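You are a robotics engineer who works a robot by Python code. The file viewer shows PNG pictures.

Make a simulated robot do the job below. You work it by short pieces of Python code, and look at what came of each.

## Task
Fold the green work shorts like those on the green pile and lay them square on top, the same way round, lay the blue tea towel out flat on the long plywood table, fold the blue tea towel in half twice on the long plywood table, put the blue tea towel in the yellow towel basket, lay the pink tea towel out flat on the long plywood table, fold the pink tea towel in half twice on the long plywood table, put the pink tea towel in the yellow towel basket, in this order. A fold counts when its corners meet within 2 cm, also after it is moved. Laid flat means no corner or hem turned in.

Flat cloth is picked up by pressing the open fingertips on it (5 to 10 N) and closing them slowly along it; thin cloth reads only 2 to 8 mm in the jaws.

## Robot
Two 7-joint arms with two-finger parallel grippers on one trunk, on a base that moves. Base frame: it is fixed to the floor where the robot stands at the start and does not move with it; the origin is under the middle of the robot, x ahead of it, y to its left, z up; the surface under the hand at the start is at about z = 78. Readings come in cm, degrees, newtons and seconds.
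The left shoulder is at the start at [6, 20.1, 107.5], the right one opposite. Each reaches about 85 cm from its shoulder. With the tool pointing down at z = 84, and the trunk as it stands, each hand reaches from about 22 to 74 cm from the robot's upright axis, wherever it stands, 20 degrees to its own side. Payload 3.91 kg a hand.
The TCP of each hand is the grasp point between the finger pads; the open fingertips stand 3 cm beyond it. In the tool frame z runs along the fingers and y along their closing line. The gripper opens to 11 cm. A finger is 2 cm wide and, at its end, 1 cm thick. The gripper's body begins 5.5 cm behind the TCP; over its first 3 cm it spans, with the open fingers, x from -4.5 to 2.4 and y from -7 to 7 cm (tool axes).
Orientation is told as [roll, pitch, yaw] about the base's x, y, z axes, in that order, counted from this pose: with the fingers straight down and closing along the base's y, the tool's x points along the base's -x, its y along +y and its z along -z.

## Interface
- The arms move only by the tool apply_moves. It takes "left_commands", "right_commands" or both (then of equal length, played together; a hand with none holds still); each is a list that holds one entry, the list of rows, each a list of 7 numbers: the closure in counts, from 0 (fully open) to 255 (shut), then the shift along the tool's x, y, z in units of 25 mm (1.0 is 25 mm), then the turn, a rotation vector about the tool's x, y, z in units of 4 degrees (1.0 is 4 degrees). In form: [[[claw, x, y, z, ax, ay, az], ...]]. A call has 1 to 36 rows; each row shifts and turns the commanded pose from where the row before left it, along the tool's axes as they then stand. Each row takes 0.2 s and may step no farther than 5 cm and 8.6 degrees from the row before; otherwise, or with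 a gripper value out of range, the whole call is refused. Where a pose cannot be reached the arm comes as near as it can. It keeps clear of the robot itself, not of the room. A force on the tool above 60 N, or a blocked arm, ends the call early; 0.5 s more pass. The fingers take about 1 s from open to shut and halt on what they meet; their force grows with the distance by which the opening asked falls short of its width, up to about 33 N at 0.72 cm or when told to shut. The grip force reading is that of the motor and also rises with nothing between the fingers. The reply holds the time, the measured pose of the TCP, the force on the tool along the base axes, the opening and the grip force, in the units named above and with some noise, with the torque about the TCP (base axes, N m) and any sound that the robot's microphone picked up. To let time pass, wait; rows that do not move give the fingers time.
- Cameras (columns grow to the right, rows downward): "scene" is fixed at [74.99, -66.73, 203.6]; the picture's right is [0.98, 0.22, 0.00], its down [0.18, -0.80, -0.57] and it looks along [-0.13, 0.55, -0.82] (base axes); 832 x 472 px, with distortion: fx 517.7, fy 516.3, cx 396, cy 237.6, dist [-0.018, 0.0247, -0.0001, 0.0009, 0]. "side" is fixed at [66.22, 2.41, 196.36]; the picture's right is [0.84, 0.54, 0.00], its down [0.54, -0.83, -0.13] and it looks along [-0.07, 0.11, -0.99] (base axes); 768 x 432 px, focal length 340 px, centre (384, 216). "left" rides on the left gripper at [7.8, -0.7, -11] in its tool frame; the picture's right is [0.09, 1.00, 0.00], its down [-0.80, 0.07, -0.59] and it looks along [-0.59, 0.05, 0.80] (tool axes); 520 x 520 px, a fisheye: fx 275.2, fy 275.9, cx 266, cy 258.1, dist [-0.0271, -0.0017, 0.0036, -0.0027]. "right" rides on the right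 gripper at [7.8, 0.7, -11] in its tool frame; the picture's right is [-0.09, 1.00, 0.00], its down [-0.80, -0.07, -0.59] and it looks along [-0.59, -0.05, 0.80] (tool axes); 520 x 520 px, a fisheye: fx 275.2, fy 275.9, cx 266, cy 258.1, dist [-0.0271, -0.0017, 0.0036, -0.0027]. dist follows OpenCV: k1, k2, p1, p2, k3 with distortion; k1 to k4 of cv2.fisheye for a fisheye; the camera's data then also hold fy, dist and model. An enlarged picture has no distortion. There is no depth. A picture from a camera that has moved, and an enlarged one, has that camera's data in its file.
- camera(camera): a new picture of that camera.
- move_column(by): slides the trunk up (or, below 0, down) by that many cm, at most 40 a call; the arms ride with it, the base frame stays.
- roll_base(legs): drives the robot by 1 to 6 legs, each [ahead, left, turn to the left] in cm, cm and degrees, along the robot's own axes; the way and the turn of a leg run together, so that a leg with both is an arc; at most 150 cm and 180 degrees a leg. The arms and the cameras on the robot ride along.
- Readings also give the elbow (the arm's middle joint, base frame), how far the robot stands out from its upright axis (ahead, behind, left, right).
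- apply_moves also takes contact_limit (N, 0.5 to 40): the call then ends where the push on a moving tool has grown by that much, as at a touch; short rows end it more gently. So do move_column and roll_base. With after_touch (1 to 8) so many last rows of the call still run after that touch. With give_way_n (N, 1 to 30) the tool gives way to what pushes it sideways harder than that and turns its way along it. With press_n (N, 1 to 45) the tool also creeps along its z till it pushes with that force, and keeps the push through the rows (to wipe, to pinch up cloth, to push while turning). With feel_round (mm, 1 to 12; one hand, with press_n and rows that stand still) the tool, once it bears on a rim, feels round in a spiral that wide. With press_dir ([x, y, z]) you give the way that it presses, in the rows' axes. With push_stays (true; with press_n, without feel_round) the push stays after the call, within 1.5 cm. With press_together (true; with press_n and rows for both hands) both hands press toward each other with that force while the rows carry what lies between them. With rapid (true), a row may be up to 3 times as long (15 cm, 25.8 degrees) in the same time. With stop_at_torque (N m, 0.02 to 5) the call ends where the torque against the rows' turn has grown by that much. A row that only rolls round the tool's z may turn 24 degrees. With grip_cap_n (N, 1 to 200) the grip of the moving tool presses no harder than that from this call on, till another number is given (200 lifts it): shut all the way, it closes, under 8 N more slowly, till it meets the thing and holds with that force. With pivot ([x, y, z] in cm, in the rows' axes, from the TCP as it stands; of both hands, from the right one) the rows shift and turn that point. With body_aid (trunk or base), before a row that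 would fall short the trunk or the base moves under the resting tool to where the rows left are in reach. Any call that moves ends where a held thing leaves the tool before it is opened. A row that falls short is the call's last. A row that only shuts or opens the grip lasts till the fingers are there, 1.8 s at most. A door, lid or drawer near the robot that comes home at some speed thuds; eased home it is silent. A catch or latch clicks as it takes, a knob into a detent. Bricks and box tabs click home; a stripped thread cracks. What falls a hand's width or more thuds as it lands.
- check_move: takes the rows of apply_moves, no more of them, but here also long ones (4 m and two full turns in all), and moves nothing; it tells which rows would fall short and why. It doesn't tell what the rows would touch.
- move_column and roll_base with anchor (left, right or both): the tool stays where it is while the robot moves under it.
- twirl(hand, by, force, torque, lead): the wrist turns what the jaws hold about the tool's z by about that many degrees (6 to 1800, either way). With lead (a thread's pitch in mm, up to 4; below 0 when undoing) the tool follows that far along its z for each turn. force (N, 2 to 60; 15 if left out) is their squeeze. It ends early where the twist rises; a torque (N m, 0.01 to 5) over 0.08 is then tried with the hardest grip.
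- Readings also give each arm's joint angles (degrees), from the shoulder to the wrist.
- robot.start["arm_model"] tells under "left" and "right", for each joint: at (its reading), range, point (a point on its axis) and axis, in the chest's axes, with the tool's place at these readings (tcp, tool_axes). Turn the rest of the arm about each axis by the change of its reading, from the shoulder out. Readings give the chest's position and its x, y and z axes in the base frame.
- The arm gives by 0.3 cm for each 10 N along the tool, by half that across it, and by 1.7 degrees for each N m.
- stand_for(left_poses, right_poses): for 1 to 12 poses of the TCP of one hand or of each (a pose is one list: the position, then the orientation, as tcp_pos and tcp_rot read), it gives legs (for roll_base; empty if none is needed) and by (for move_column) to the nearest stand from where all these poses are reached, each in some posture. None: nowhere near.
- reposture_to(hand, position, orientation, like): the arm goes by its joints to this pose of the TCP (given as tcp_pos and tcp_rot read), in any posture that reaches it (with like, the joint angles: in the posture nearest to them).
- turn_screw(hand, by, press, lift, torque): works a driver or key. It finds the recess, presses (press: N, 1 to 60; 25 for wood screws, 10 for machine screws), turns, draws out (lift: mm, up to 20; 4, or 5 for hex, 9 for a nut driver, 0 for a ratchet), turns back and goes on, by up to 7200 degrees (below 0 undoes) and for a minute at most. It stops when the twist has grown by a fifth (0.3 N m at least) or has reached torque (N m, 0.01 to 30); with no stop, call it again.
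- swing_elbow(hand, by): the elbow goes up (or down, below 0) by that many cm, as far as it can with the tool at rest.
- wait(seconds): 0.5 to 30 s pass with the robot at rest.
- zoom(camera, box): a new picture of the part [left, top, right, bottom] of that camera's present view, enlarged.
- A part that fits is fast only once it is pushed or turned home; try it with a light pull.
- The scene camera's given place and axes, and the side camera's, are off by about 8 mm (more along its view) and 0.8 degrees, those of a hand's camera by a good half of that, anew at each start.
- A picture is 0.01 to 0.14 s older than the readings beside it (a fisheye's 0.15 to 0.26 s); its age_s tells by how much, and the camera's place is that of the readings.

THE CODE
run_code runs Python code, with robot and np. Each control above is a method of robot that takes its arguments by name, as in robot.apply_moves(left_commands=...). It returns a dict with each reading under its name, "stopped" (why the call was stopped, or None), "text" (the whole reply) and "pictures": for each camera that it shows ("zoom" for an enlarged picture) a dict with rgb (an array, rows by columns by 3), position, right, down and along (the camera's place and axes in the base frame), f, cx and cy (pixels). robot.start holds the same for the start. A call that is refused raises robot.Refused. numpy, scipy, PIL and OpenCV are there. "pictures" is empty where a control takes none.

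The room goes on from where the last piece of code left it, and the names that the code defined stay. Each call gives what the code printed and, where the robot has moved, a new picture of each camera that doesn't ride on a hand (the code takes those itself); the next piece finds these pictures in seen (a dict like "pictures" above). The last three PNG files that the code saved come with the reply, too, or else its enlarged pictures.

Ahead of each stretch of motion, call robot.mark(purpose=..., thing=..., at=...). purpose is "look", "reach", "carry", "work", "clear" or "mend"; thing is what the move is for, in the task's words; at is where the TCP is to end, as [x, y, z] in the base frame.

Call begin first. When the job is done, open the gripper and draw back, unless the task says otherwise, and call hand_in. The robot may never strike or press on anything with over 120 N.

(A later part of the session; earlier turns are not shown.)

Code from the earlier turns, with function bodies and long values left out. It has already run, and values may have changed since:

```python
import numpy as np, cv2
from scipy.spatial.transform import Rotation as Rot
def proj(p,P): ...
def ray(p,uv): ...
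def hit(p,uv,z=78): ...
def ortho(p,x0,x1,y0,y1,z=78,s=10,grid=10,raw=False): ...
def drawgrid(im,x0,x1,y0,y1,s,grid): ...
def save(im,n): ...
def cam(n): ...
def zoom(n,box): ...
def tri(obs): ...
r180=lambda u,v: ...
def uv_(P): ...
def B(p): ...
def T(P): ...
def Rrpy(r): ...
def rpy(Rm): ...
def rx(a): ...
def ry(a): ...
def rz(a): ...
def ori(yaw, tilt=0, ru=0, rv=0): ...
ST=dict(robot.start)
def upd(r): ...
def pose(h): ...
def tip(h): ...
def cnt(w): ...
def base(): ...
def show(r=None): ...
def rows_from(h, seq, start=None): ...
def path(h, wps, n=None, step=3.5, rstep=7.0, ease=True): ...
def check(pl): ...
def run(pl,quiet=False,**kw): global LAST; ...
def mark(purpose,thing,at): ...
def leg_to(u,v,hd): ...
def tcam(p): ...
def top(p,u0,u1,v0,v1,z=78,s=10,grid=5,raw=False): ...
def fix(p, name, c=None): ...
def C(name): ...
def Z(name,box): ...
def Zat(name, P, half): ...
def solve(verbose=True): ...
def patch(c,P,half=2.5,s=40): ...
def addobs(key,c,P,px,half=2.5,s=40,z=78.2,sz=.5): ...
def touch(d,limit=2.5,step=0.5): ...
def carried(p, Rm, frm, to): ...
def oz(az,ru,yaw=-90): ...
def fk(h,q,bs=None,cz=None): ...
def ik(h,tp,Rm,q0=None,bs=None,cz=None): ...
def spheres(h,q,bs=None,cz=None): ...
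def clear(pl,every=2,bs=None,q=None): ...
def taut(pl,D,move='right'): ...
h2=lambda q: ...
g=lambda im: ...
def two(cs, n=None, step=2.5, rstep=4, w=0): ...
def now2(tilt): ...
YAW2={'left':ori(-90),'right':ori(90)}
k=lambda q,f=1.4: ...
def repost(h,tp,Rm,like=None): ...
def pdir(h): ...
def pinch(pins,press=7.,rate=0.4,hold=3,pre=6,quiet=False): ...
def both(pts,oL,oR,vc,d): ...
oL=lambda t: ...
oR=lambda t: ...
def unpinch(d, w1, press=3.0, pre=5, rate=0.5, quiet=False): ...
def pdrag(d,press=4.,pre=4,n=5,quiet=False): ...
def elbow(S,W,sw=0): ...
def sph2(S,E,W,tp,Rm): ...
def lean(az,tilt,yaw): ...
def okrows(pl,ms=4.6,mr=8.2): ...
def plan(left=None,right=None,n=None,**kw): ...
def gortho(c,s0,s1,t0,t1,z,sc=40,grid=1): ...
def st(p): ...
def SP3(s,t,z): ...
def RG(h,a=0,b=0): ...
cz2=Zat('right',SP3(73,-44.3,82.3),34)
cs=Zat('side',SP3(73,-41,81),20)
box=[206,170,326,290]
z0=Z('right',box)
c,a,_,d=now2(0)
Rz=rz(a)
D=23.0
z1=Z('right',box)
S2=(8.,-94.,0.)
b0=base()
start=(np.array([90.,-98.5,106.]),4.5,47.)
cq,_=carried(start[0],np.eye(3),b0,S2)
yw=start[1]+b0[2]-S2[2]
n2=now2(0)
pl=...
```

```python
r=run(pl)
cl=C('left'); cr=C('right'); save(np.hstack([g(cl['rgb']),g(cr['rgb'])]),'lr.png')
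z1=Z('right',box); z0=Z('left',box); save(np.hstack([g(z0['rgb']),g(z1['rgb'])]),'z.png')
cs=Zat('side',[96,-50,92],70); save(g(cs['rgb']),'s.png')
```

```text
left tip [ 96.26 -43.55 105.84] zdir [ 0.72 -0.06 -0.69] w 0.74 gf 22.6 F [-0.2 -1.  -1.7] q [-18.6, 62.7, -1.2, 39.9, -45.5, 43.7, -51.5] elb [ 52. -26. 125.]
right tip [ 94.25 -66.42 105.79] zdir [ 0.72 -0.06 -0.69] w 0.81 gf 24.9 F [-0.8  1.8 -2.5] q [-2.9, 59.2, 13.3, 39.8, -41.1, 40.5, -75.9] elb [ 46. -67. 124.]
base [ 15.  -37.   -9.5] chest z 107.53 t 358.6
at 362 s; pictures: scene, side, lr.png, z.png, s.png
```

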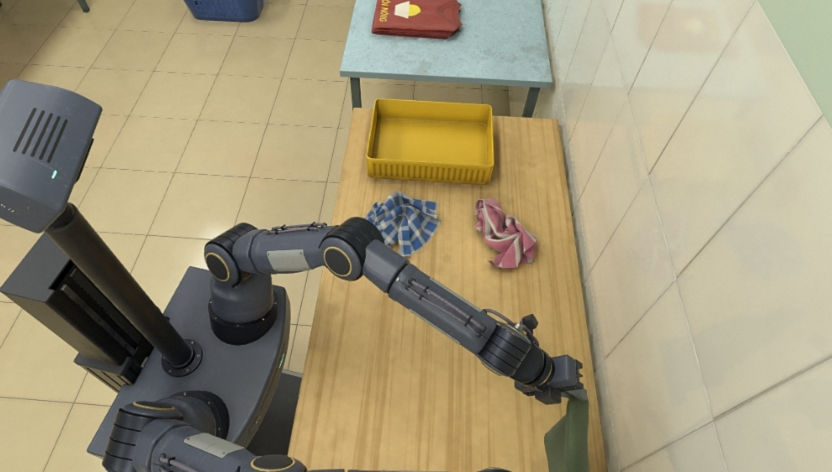

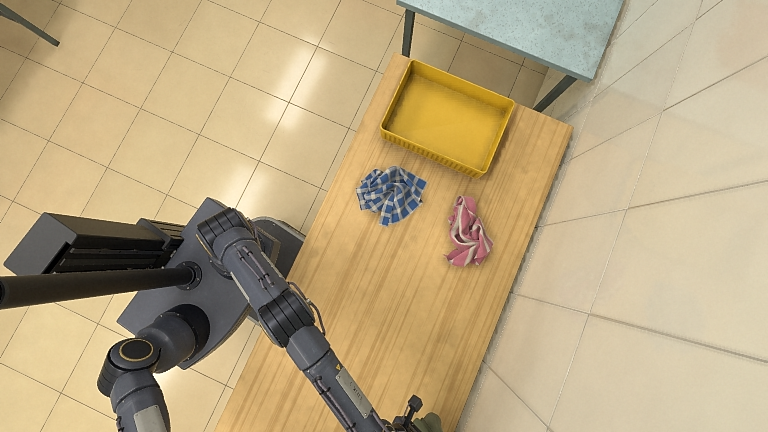

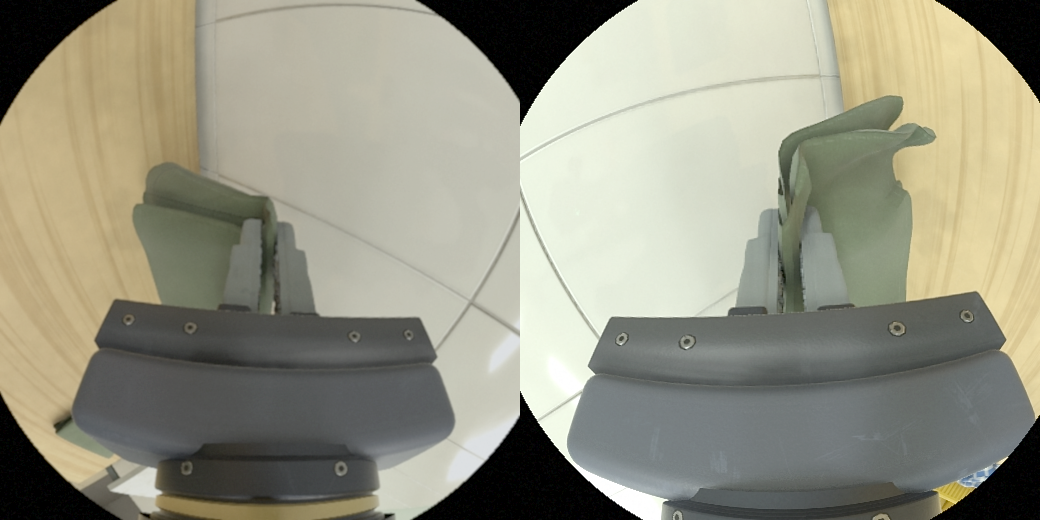

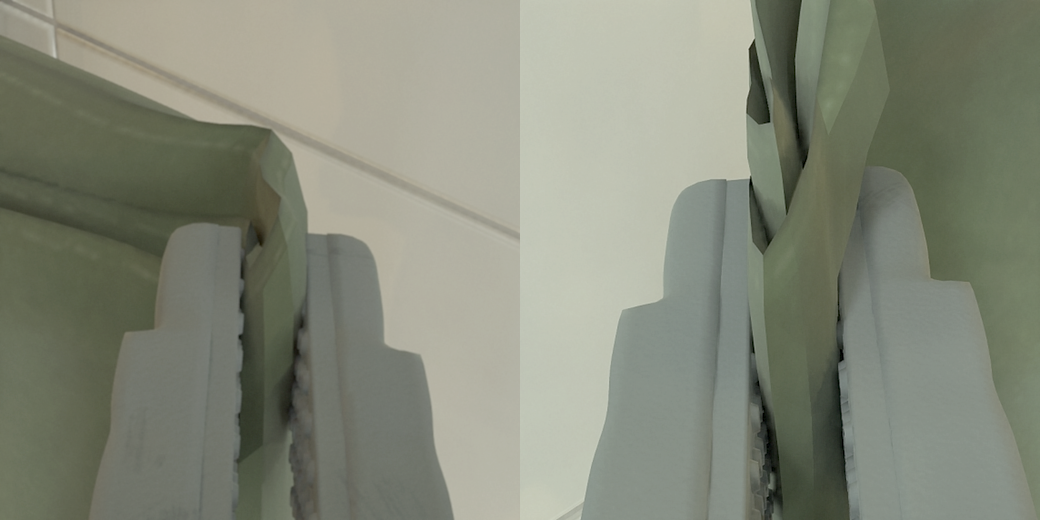

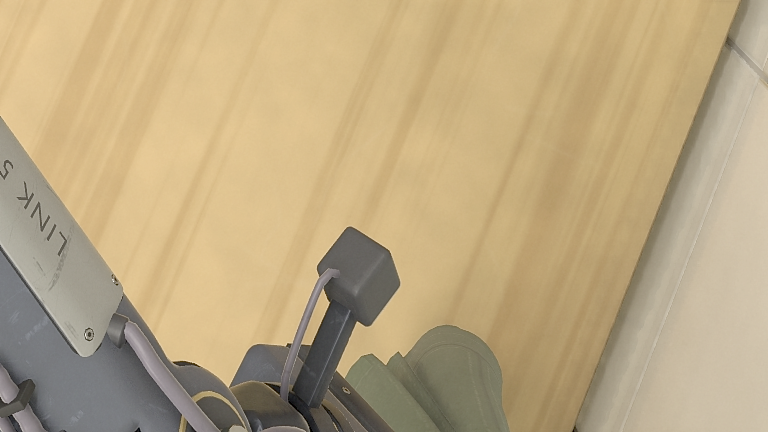

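```python
mark('carry','green work shorts to the green pile',start[0])
r=upd(robot.roll_base(legs=[leg_to(*S2)])); show(r)
cl=C('left'); cr=C('right'); save(np.hstack([g(cl['rgb']),g(cr['rgb'])]),'lr.png')
z0=Z('left',[110,140,230,260]); z1=Z('right',[310,80,430,200]); save(np.hstack([g(z0['rgb']),g(z1['rgb'])]),'z.png')
```

```text
left tip [ 89.15 -88.   105.81] zdir [ 0.73  0.06 -0.69] w 0.74 gf 23.4 F [ 0.3 -1.1 -1.7] q [-18.6, 62.7, -1.2, 40.0, -45.6, 43.7, -51.5] elb [ 43. -78. 125.]
right tip [  90.77 -110.92  105.8 ] zdir [ 0.72  0.06 -0.69] w 0.81 gf 24.8 F [-1.   2.  -2.1] q [-3.0, 58.9, 13.1, 40.5, -41.3, 39.9, -75.4] elb [  43. -119.  124.]
base [  8.3 -94.9  -0.3] chest z 107.53 t 366.5
at 369 s; pictures: scene, side, lr.png, z.png
```

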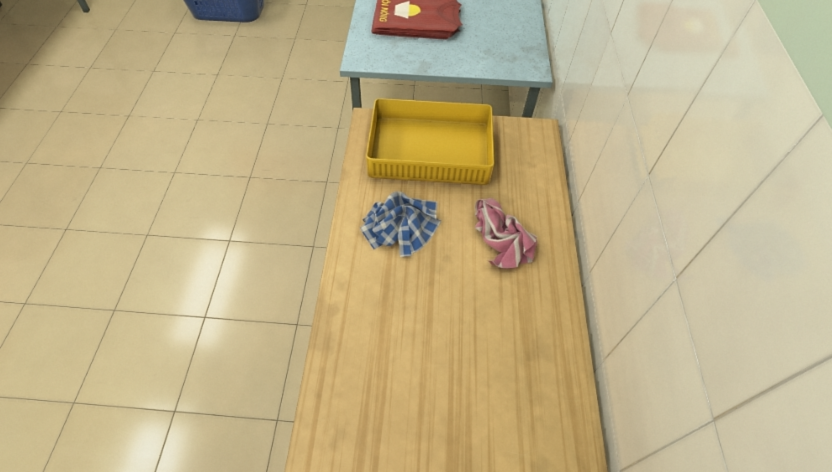

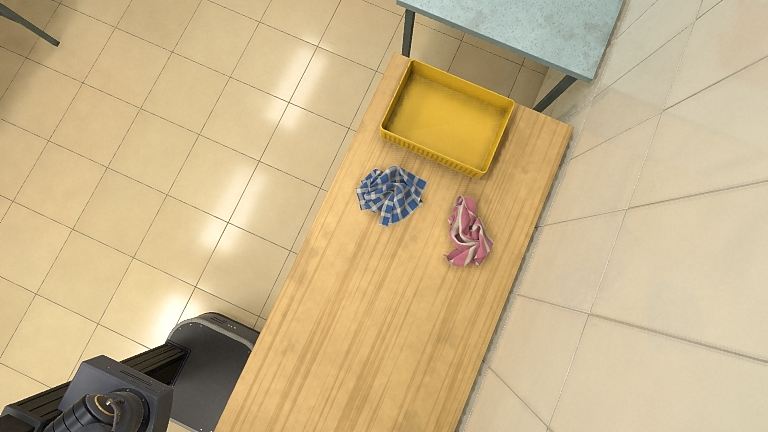

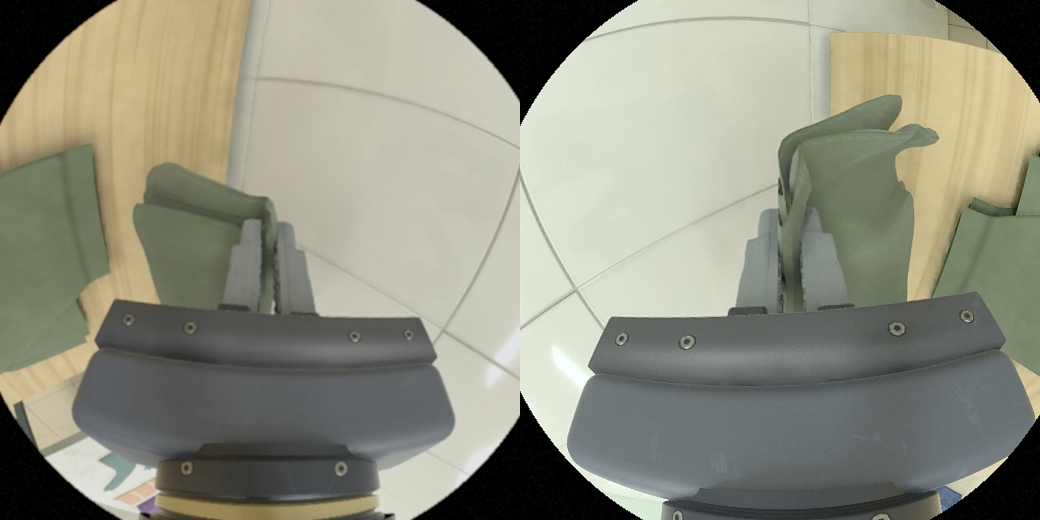

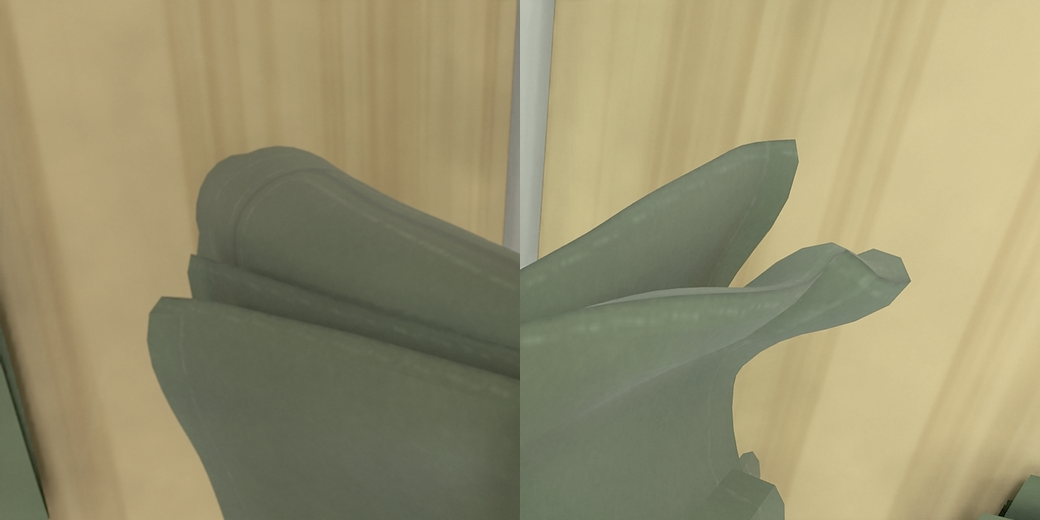

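```python
TOW0={'bs':Zat('side',[58,14,79],48),'bc':Zat('scene',[58,14,79],62),'ps':Zat('side',[90,12,79],50),'pc':Zat('scene',[90,12,79],66)}
save(np.hstack([ortho(dict(cl,rgb=g(cl['rgb'])),52,92,-122,-80,81.1,s=14,grid=2),ortho(dict(cr,rgb=g(cr['rgb'])),52,92,-122,-80,81.1,s=14,grid=2)]),'o.png')
```

```text
at 374 s; pictures: o.png
```

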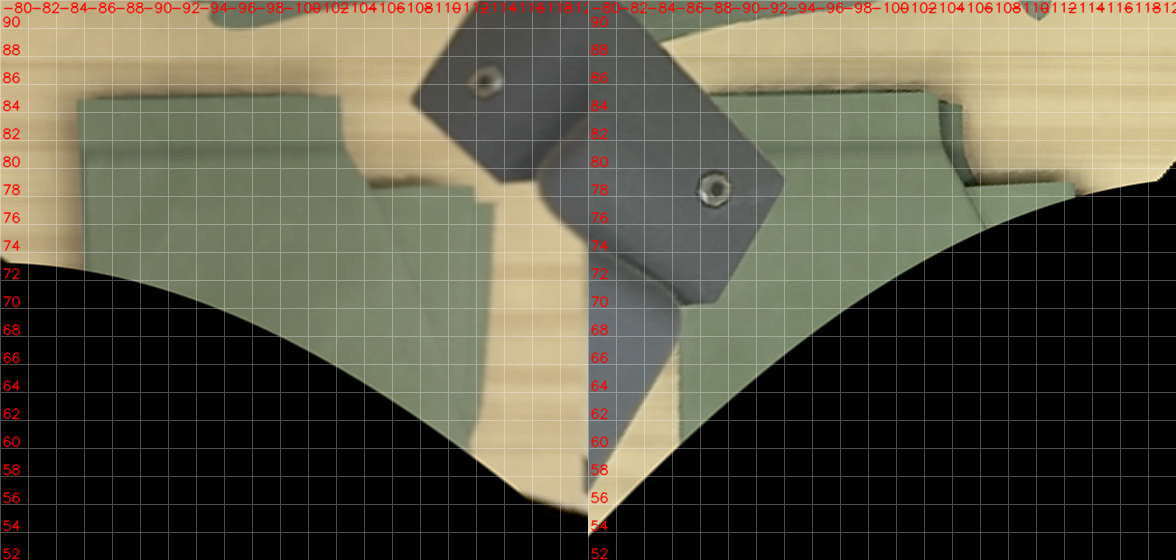

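```python
VC=-99.2
mark('carry','green work shorts onto the green pile',[62.65,VC,82.7])
n2=now2(46.5)
pl=two([n2,(np.array([88.,-98.6,101.]),4.3,47,23.0),(np.array([83.,-98.6,96.3]),4.4,48,23.0),(np.array([75.,-98.8,91.]),4.5,49,23.0)],step=1.6,rstep=4)
print(len(pl['left']),check(pl)['text'][:200])
r=run(pl)
cl=C('left'); cr=C('right'); save(np.hstack([g(cl['rgb']),g(cr['rgb'])]),'lr.png')
z0=Zat('left',[84,-90,81],70); z1=Zat('right',[82,-112,81],70); save(np.hstack([g(z0['rgb']),g(z1['rgb'])]),'z.png')
```

```text
16 rows: every row is in reach
16 every row is in reach
left tip [ 74.02 -87.33  91.03] zdir [ 0.75  0.06 -0.66] w 0.74 gf 23.0 F [ 0.8 -1.2 -1. ] q [-54.2, 71.7, -58.3, 94.6, -53.4, -9.2, 4.3] elb [ 33. -95. 126.]
right tip [  75.82 -110.25   90.97] zdir [ 0.75  0.06 -0.66] w 0.78 gf 24.4 F [-0.5  1.3 -1.5] q [-32.9, 57.0, -43.2, 95.2, -40.5, -14.7, -38.7] elb [  38. -107.  130.]
base [  8.3 -94.9  -0.3] chest z 107.54 t 377.7
at 378 s; pictures: scene, side, lr.png, z.png
```

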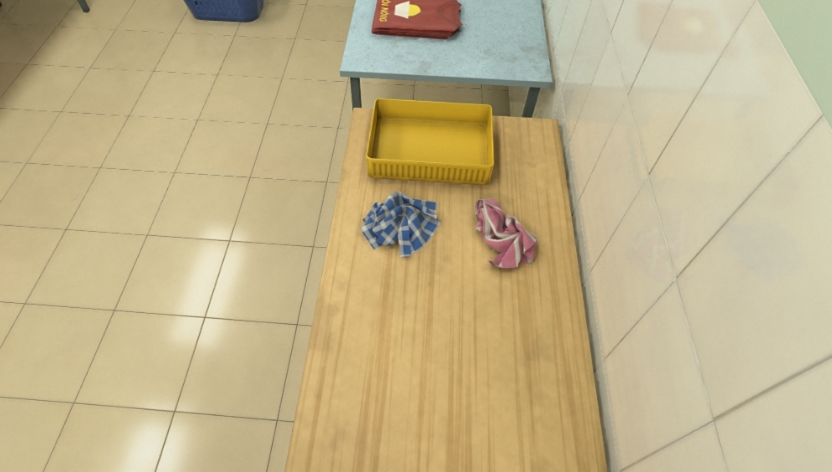

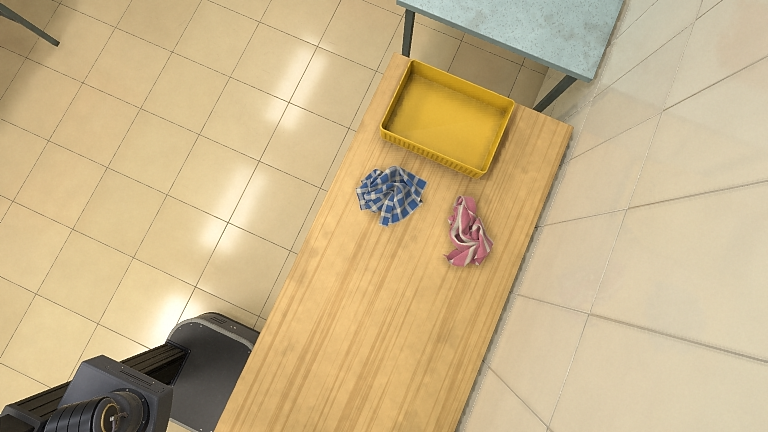

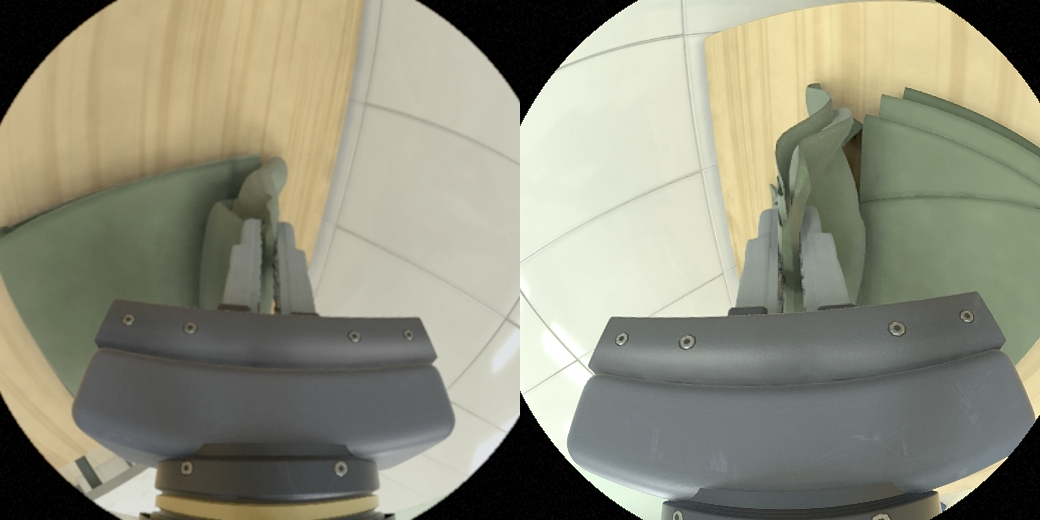

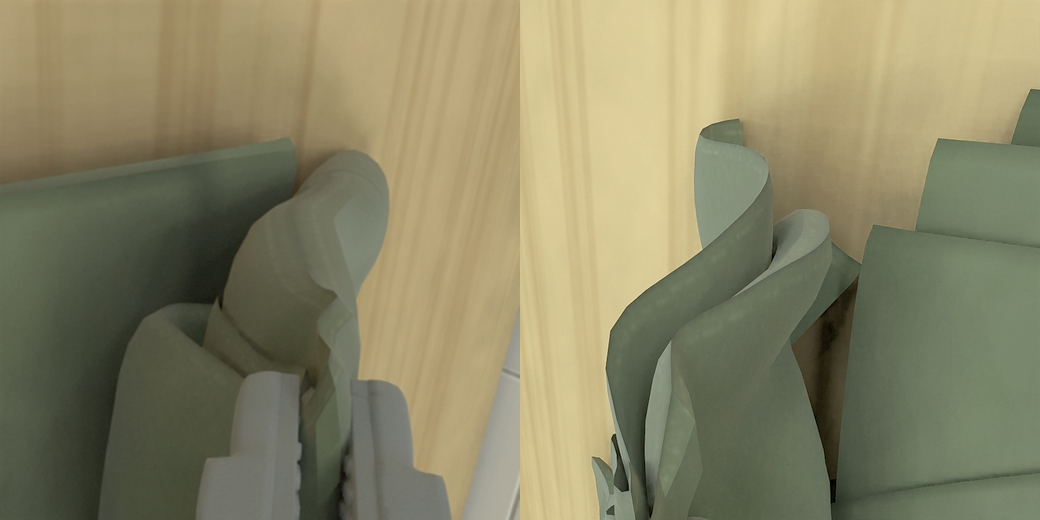

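```python
n2=now2(48.6)
END=np.array([62.65,VC,82.8])
pl=two([n2,(np.array([69.,-99.0,87.]),4.5,50,23.0),(np.array([64.8,-99.15,84.]),4.5,51.5,23.0),(END,4.5,52,23.0)],step=1.3,rstep=4)
ck=check(pl); print(len(pl['left']),ck['text'][:600]); clear(pl,3)
```

```text
14 rows: every row is in reach
14 every row is in reach
row, arm-arm gap, ik err [(0, -1.9, 0.0), (3, -5.2, 0.0), (6, -9.0, 0.0), (9, -11.0, 0.0), (12, -11.0, 0.0), (13, -11.2, 0.0)]
{'left': array([-74., 100., -66., 117., -19., -31.,   2.]), 'right': array([-43.,  74., -52., 119., -13., -47., -50.])}
at 378 s; pictures: scene, side
```

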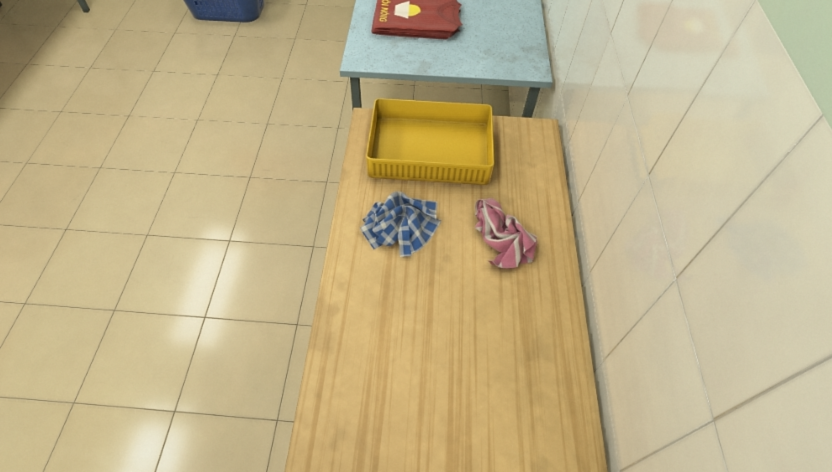

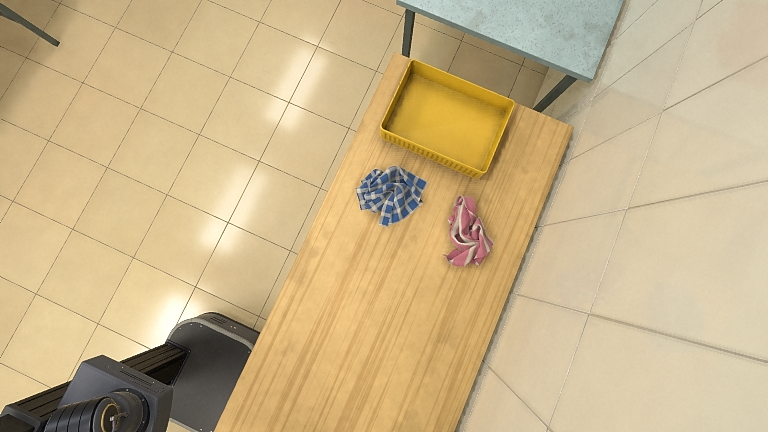

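```python
def nullpath(h,tp,Rm,q0,sgn,n=40,step=6.,bs=None,cz=None):
    out=[]; q=np.array(q0,float); prev=None
    for i in range(n):
        p0,R0_,_=fk(h,q,bs,cz); J=[]
        for k in range(7):
            dq=q.copy(); dq[k]+=0.1; p1,R1,_=fk(h,dq,bs,cz); J.append(np.concatenate([p1-p0,20*Rot.from_matrix(R1@R0_.T).as_rotvec()]))
        v=np.linalg.svd(np.array(J).T)[2][-1]
        if prev is None: v=v*sgn*np.sign(v[2] if abs(v[2])>1e-3 else v[0])
        elif v@prev<0: v=-v
        prev=v; q,e=ik(h,tp,Rm,q+v*step,bs,cz)
        if e>0.2: break
        out.append((q.copy(),fk(h,q,bs,cz)[2][3]))
    return out
NP={}
for h in('left','right'):
    NP[h]=nullpath(h,tip(h),pose(h)[1],ST[h+'_joint angles'],1,n=36)
    for q,e in NP[h][::4]: print(h,np.round(q),np.round(e,1))
```

```text
left [-53.  71. -57.  94. -50.  -8.  -0.] [ 33.5 -95.  126.7]
left [-51.  68. -53.  94. -35.  -6. -18.] [ 33.9 -93.6 127.6]
left [-50.  67. -51.  94. -19.  -5. -36.] [ 34.2 -92.7 128.1]
left [-49.  66. -49.  94.  -3.  -5. -53.] [ 34.5 -92.  128.5]
left [-48.  65. -47.  94.  13.  -5. -71.] [ 34.7 -91.3 128.8]
left [-46.  64. -45.  94.  29.  -6. -89.] [ 35.  -90.4 129.2]
left [ -44.   62.  -42.   94.   45.   -7. -106.] [ 35.4 -89.2 129.6]
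left [ -41.   60.  -36.   94.   58.  -11. -124.] [ 36.2 -86.9 130.2]
left [ -33.   56.  -24.   94.   66.  -18. -139.] [ 37.6 -82.8 130.7]
right [-31.  57. -40.  94. -38. -13. -43.] [  38.1 -107.9  130.1]
right [-27.  54. -34.  94. -24. -11. -61.] [  38.3 -110.2  130.5]
right [-24.  53. -29.  94.  -9. -10. -79.] [  38.5 -112.   130.6]
right [-21.  51. -24.  94.   6. -10. -96.] [  38.6 -113.6  130.7]
right [ -17.   50.  -19.   94.   21.  -10. -114.] [  38.8 -115.4  130.6]
right [ -13.   49.  -13.   94.   35.  -12. -132.] [  38.9 -117.5  130.3]
right [  -6.   49.   -3.   94.   46.  -16. -149.] [  39.1 -120.3  129.6]
right [   3.   49.   10.   94.   54.  -22. -164.] [  39.4 -124.1  128. ]
right [  10.   50.   20.   94.   57.  -27. -172.] [  39.6 -126.8  126.3]
at 378 s; pictures: none, as the robot has not moved
```

```python
for kind,val in(('b',-4.2),('c',-4.2),('b',-4.8),('c',-3.5)):
    r=upd(robot.roll_base(legs=[[val,0,0]]) if kind=='b' else robot.move_column(by=val))
    print(kind,r['stopped'],np.round(tip('left'),1),np.round(tip('right'),1))
show(r)
cl=C('left'); cr=C('right'); save(np.hstack([g(cl['rgb']),g(cr['rgb'])]),'lr.png')
z0=Zat('left',[78,-88,81],60); z1=Zat('right',[78,-113,81],60); save(np.hstack([g(z0['rgb']),g(z1['rgb'])]),'z.png')
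```

```text
b None [ 69.7 -87.3  91.1] [  71.6 -110.3   91.1]
c None [ 69.7 -87.3  86.9] [  71.6 -110.3   86.9]
b None [ 64.9 -87.3  86.9] [  66.8 -110.2   86.9]
c None [ 64.9 -87.3  83.5] [  66.8 -110.2   83.6]
left tip [ 64.85 -87.29  83.49] zdir [ 0.75  0.06 -0.65] w 0.74 gf 23.2 F [-0.4 -1.3  0.5] q [-54.3, 71.1, -58.1, 95.0, -52.4, -9.1, 2.9] elb [ 24. -95. 119.]
right tip [  66.75 -110.18   83.57] zdir [ 0.75  0.06 -0.66] w 0.78 gf 24.7 F [-1.4  1.4  0.6] q [-33.0, 56.3, -43.0, 95.4, -40.7, -14.4, -38.9] elb [  29. -107.  123.]
base [ -0.8 -94.5  -0.1] chest z 99.71 t 382.7
at 384 s; pictures: scene, side, lr.png, z.png
```

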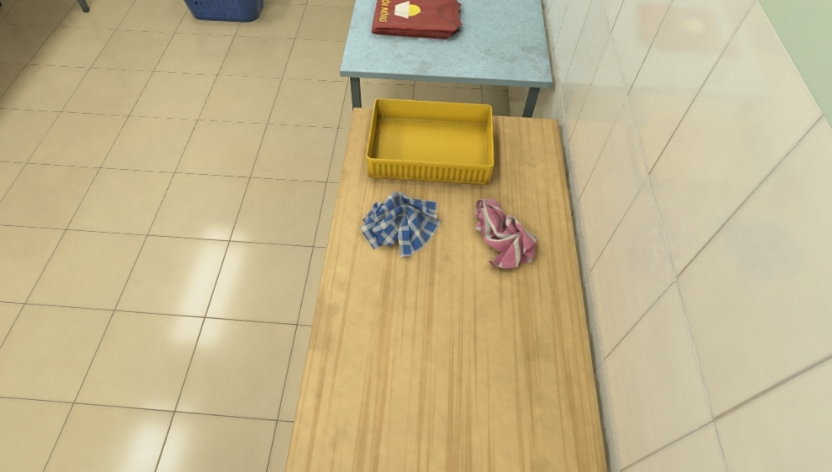

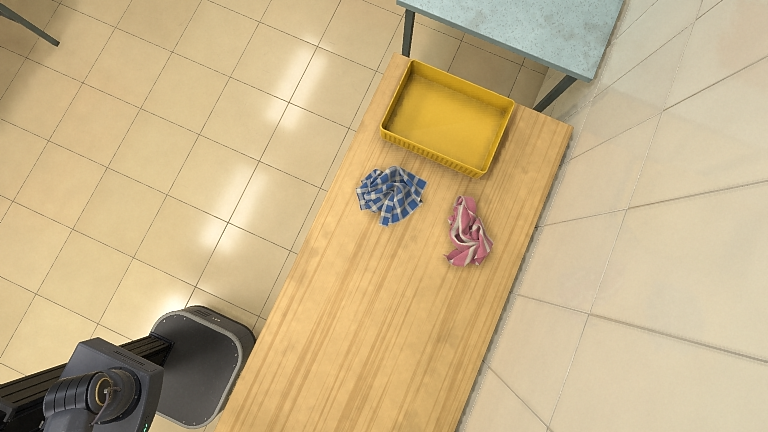

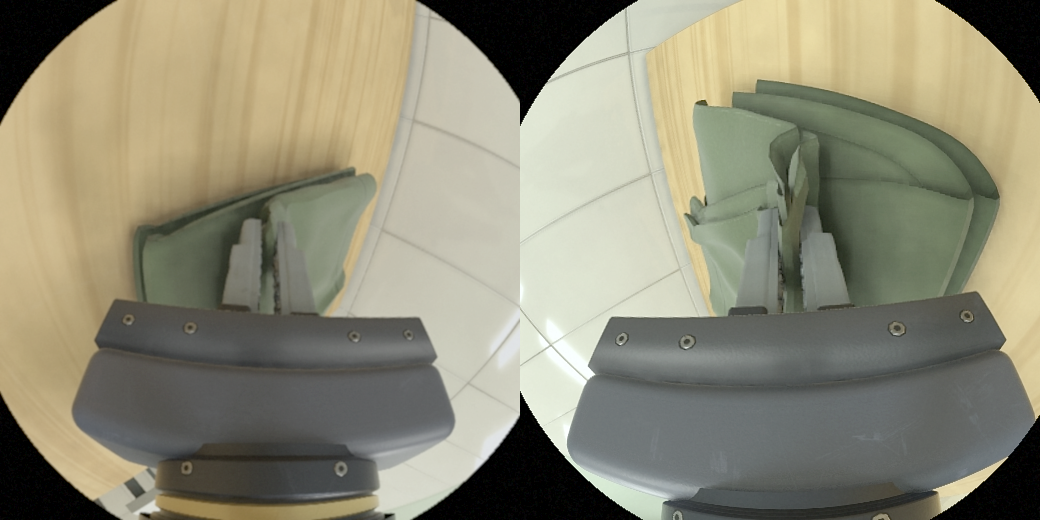

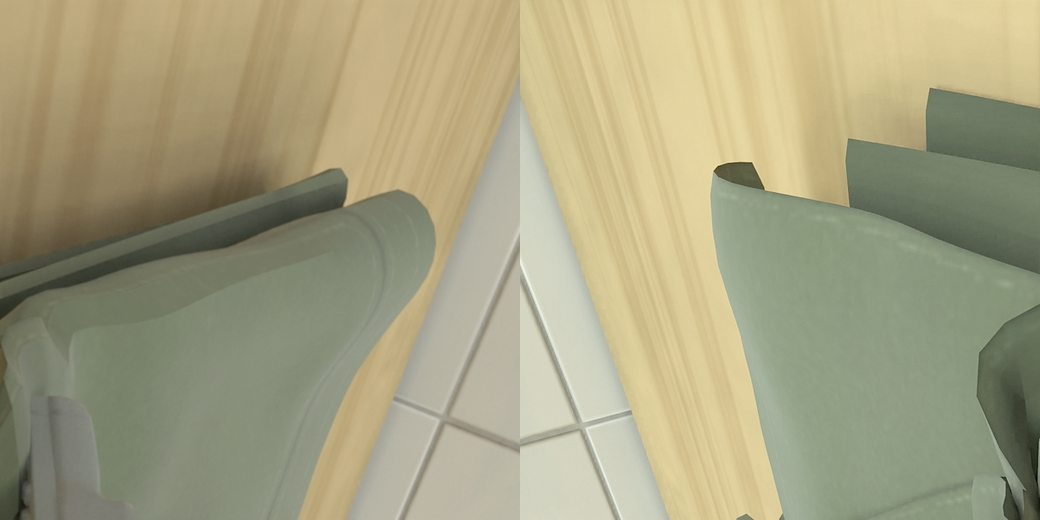

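```python
for z in(82,81.3,80,79): print(z,np.round(hit(z1,(715-520,175),z),1),np.round(hit(z1,(750-520,163),z),1),np.round(hit(z1,(765-520,190),z),1))
print('ref hem corners',np.round(hit(z1,(849-520,139),80.0),1),np.round(hit(z1,(929-520,89),79),1))
save(np.hstack([ortho(dict(cl,rgb=g(cl['rgb'])),52,94,-122,-80,81.6,s=14,grid=2),ortho(dict(cr,rgb=g(cr['rgb'])),52,94,-122,-80,81.6,s=14,grid=2)]),'o.png')
z2=Z('right',[150,80,290,250]); z3=Z('right',[165,88,205,128]); save(np.hstack([g(z2['rgb']),g(z3['rgb'])]),'z.png')
```

```text
82 [  80.3 -116.    82. ] [  78.2 -116.3   82. ] [  77.7 -115.8   82. ]
81.3 [  81.9 -115.8   81.3] [  79.7 -116.2   81.3] [  79.2 -115.7   81.3]
80 [  84.9 -115.5   80. ] [  82.4 -115.9   80. ] [  81.8 -115.3   80. ]
79 [  87.2 -115.3   79. ] [  84.5 -115.7   79. ] [  83.9 -115.1   79. ]
ref hem corners [  77.  -116.6   80. ] [  75.1 -117.5   79. ]
at 384 s; pictures: o.png, z.png
```

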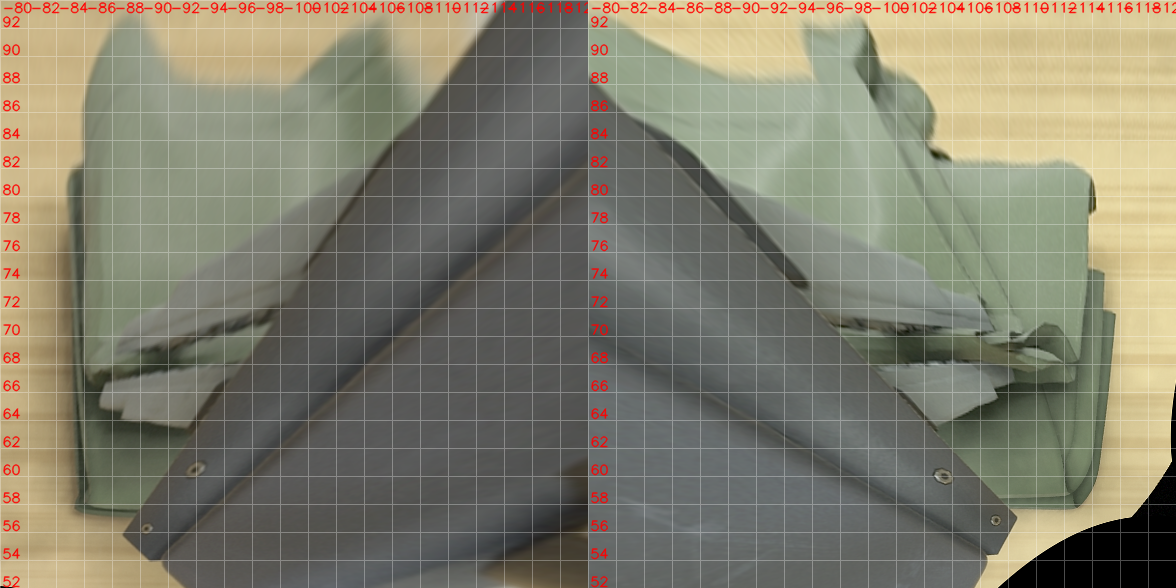

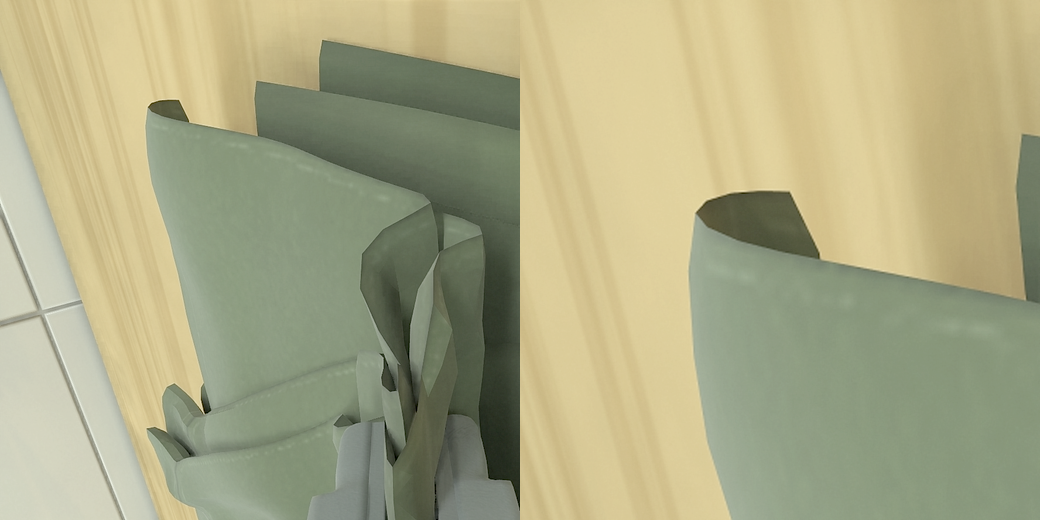

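```python
r=upd(robot.move_column(by=-0.7)); r=upd(robot.roll_base(legs=[[-3.1,0,0]])); show(r)
cl=C('left'); cr=C('right')
save(np.hstack([ortho(dict(cl,rgb=g(cl['rgb'])),52,94,-122,-80,81.6,s=14,grid=2),ortho(dict(cr,rgb=g(cr['rgb'])),52,94,-122,-80,81.6,s=14,grid=2)]),'o.png')
z2=Z('right',[150,80,290,250]); z3=Z('left',[250,140,400,310]); save(np.hstack([g(z2['rgb']),g(z3['rgb'])]),'z.png')
```

```text
left tip [ 61.76 -87.25  82.72] zdir [ 0.75  0.06 -0.65] w 0.74 gf 23.1 F [-0.2 -0.8 -0.2] q [-54.2, 71.1, -57.9, 94.9, -51.8, -8.9, 2.3] elb [ 21. -95. 118.]
right tip [  63.68 -110.21   82.71] zdir [ 0.75  0.06 -0.66] w 0.78 gf 24.9 F [-0.8  1.2 -1. ] q [-32.9, 56.7, -43.1, 95.2, -40.5, -14.5, -38.9] elb [  26. -107.  122.]
base [ -3.9 -94.9  -0.3] chest z 99.06 t 385.8
at 386 s; pictures: scene, side, o.png, z.png
```

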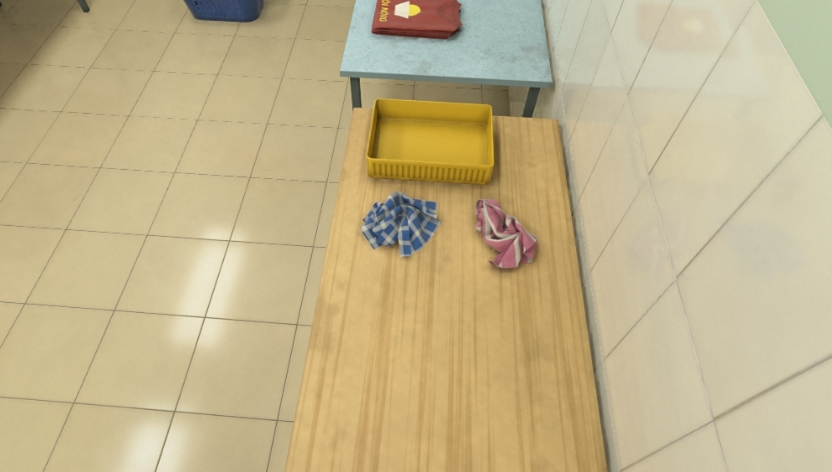

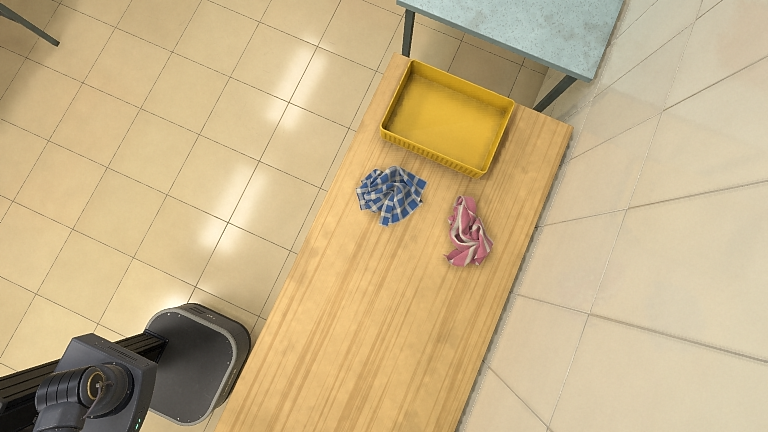

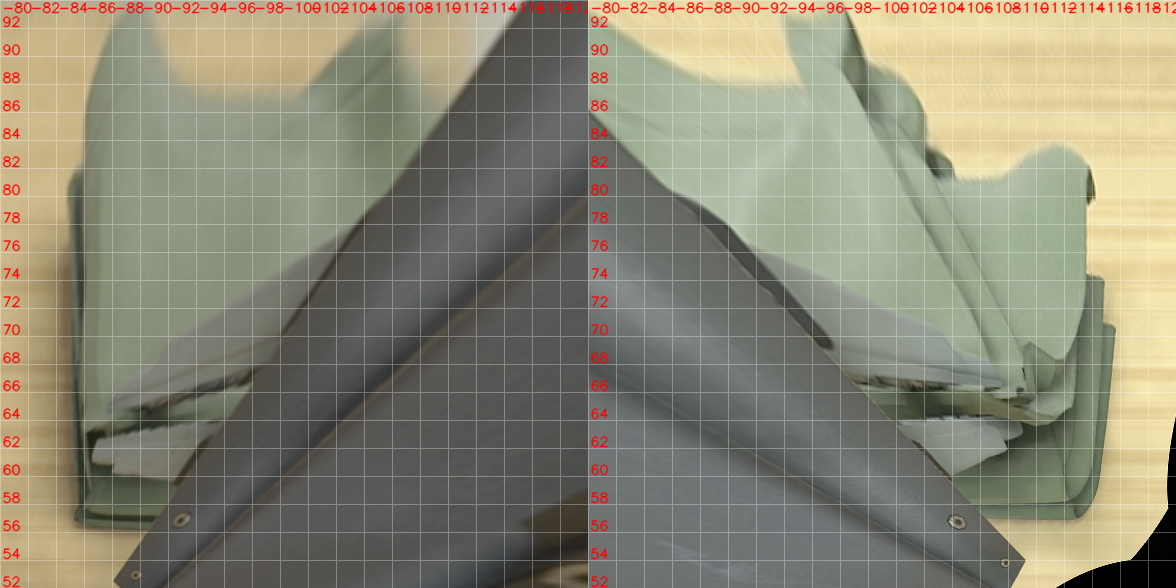

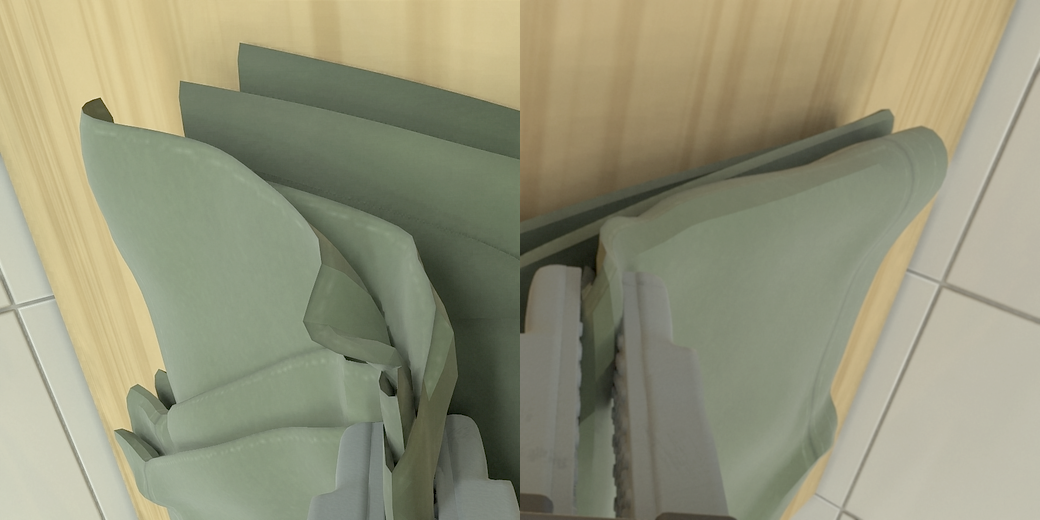

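```python
wp={}
for h,sg in(('left',1),('right',-1)):
    p=tip(h); Rm=pose(h)[1]; zt=Rm[:,2]; up=Rm[:,1]*np.sign(Rm[2,1]); out=np.array([0,sg,0.])
    p1=p+up*1.15; p2=p1-zt*3.6+out*3.6; p3=p1+[-3.2,sg*8,7]
    wp[h]=(p,p1,p2,p3,Rm)
pl={h:[(wp[h][0]+(wp[h][1]-wp[h][0])*f,wp[h][4],w) for f,w in((0,1.6),(.15,2.4),(.5,3.1),(.85,3.1),(1,3.1))] for h in wp}
mark('clear','green work shorts',[64,-80,94])
r=run(pl,quiet=True)
pl=plan(left=[(wp['left'][2],None,3.1),(wp['left'][3],rz(4)@ry(-38)@YAW2['left'],3.1),((63,-78,95),ry(-15)@YAW2['left'],3.1)],
        right=[(wp['right'][2],None,3.1),(wp['right'][3],rz(4)@ry(-38)@YAW2['right'],3.1),((65,-120,95),ry(-15)@YAW2['right'],3.1)],step=2.0,rstep=5)
print(len(pl['left']),check(pl)['text'][:300]); clear(pl,2); show()
```

```text
13 rows: every row is in reach
13 every row is in reach
row, arm-arm gap, ik err [(0, 0.6, 0.0), (2, 2.6, 0.0), (4, 0.3, 0.0), (6, -3.2, 0.0), (8, -3.6, 0.0), (10, 0.4, 0.0), (12, 4.9, 0.0)]
{'left': array([ -36.,   69.,  -85.,   54., -124.,  -78.,   70.]), 'right': array([ -24.,   66.,  -79.,   44., -128.,  -79.,   67.])}
left tip [ 62.51 -87.21  83.56] zdir [ 0.75  0.06 -0.65] w 3.1 gf 0.4 F [ 0.2  0.3 -0.3] q [-52.6, 68.8, -55.7, 93.4, -54.1, -6.2, 1.8] elb [ 21. -94. 119.]
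right tip [  64.41 -110.14   83.53] zdir [ 0.75  0.06 -0.66] w 3.1 gf 0.6 F [-1.   0.2 -1.1] q [-31.2, 55.0, -40.4, 93.4, -43.1, -11.5, -38.3] elb [  26. -108.  122.]
base [ -3.9 -94.9  -0.3] chest z 99.06 t 388.1
at 388 s; pictures: scene, side
```

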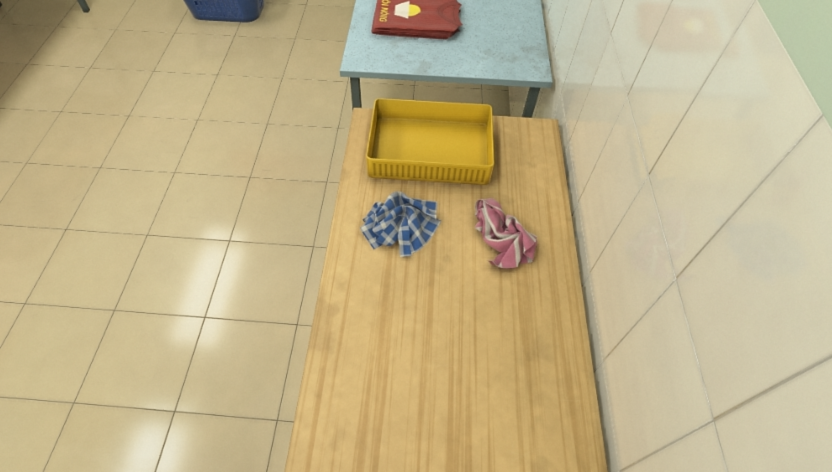

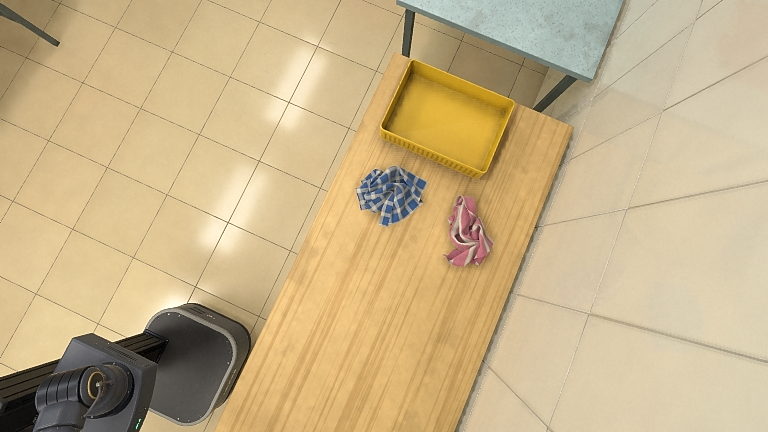

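```python
pl=plan(left=[(wp['left'][2]+[0,1.4,0],None,3.1)],right=[(wp['right'][2]+[0,-2.4,0],None,3.1)],step=1.6)
clear(pl,1); r=run(pl,quiet=True)
r=upd(robot.move_column(by=8.6)); show(r)
cl=C('left'); cr=C('right'); save(np.hstack([g(cl['rgb']),g(cr['rgb'])]),'lr.png')
save(np.hstack([ortho(dict(cl,rgb=g(cl['rgb'])),52,94,-122,-80,81.8,s=14,grid=2),ortho(dict(cr,rgb=g(cr['rgb'])),52,94,-122,-80,81.8,s=14,grid=2)]),'o.png')
```

```text
row, arm-arm gap, ik err [(0, 0.8, 0.0), (1, 1.6, 0.0), (2, 2.7, 0.0), (3, 3.8, 0.0), (4, 5.1, 0.0), (5, 6.1, 0.0), (6, 6.5, 0.0)]
{'left': array([-54.,  64., -62., 102., -54., -14.,  -2.]), 'right': array([-25.,  45., -38.,  99., -52., -12., -40.])}
left tip [ 59.78 -82.41  94.49] zdir [ 0.76  0.06 -0.65] w 3.1 gf 0.1 F [ 0.7  0.5 -0.3] q [-54.8, 64.4, -62.3, 102.5, -52.4, -13.6, -3.5] elb [ 20. -93. 130.]
right tip [  61.72 -116.35   94.52] zdir [ 0.75  0.06 -0.66] w 3.1 gf 0.0 F [-0.4 -0.  -1. ] q [-25.4, 45.2, -39.2, 99.7, -51.9, -13.7, -39.5] elb [  24. -113.  134.]
base [ -3.9 -94.9  -0.3] chest z 107.72 t 391.4
at 391 s; pictures: scene, side, lr.png, o.png
```

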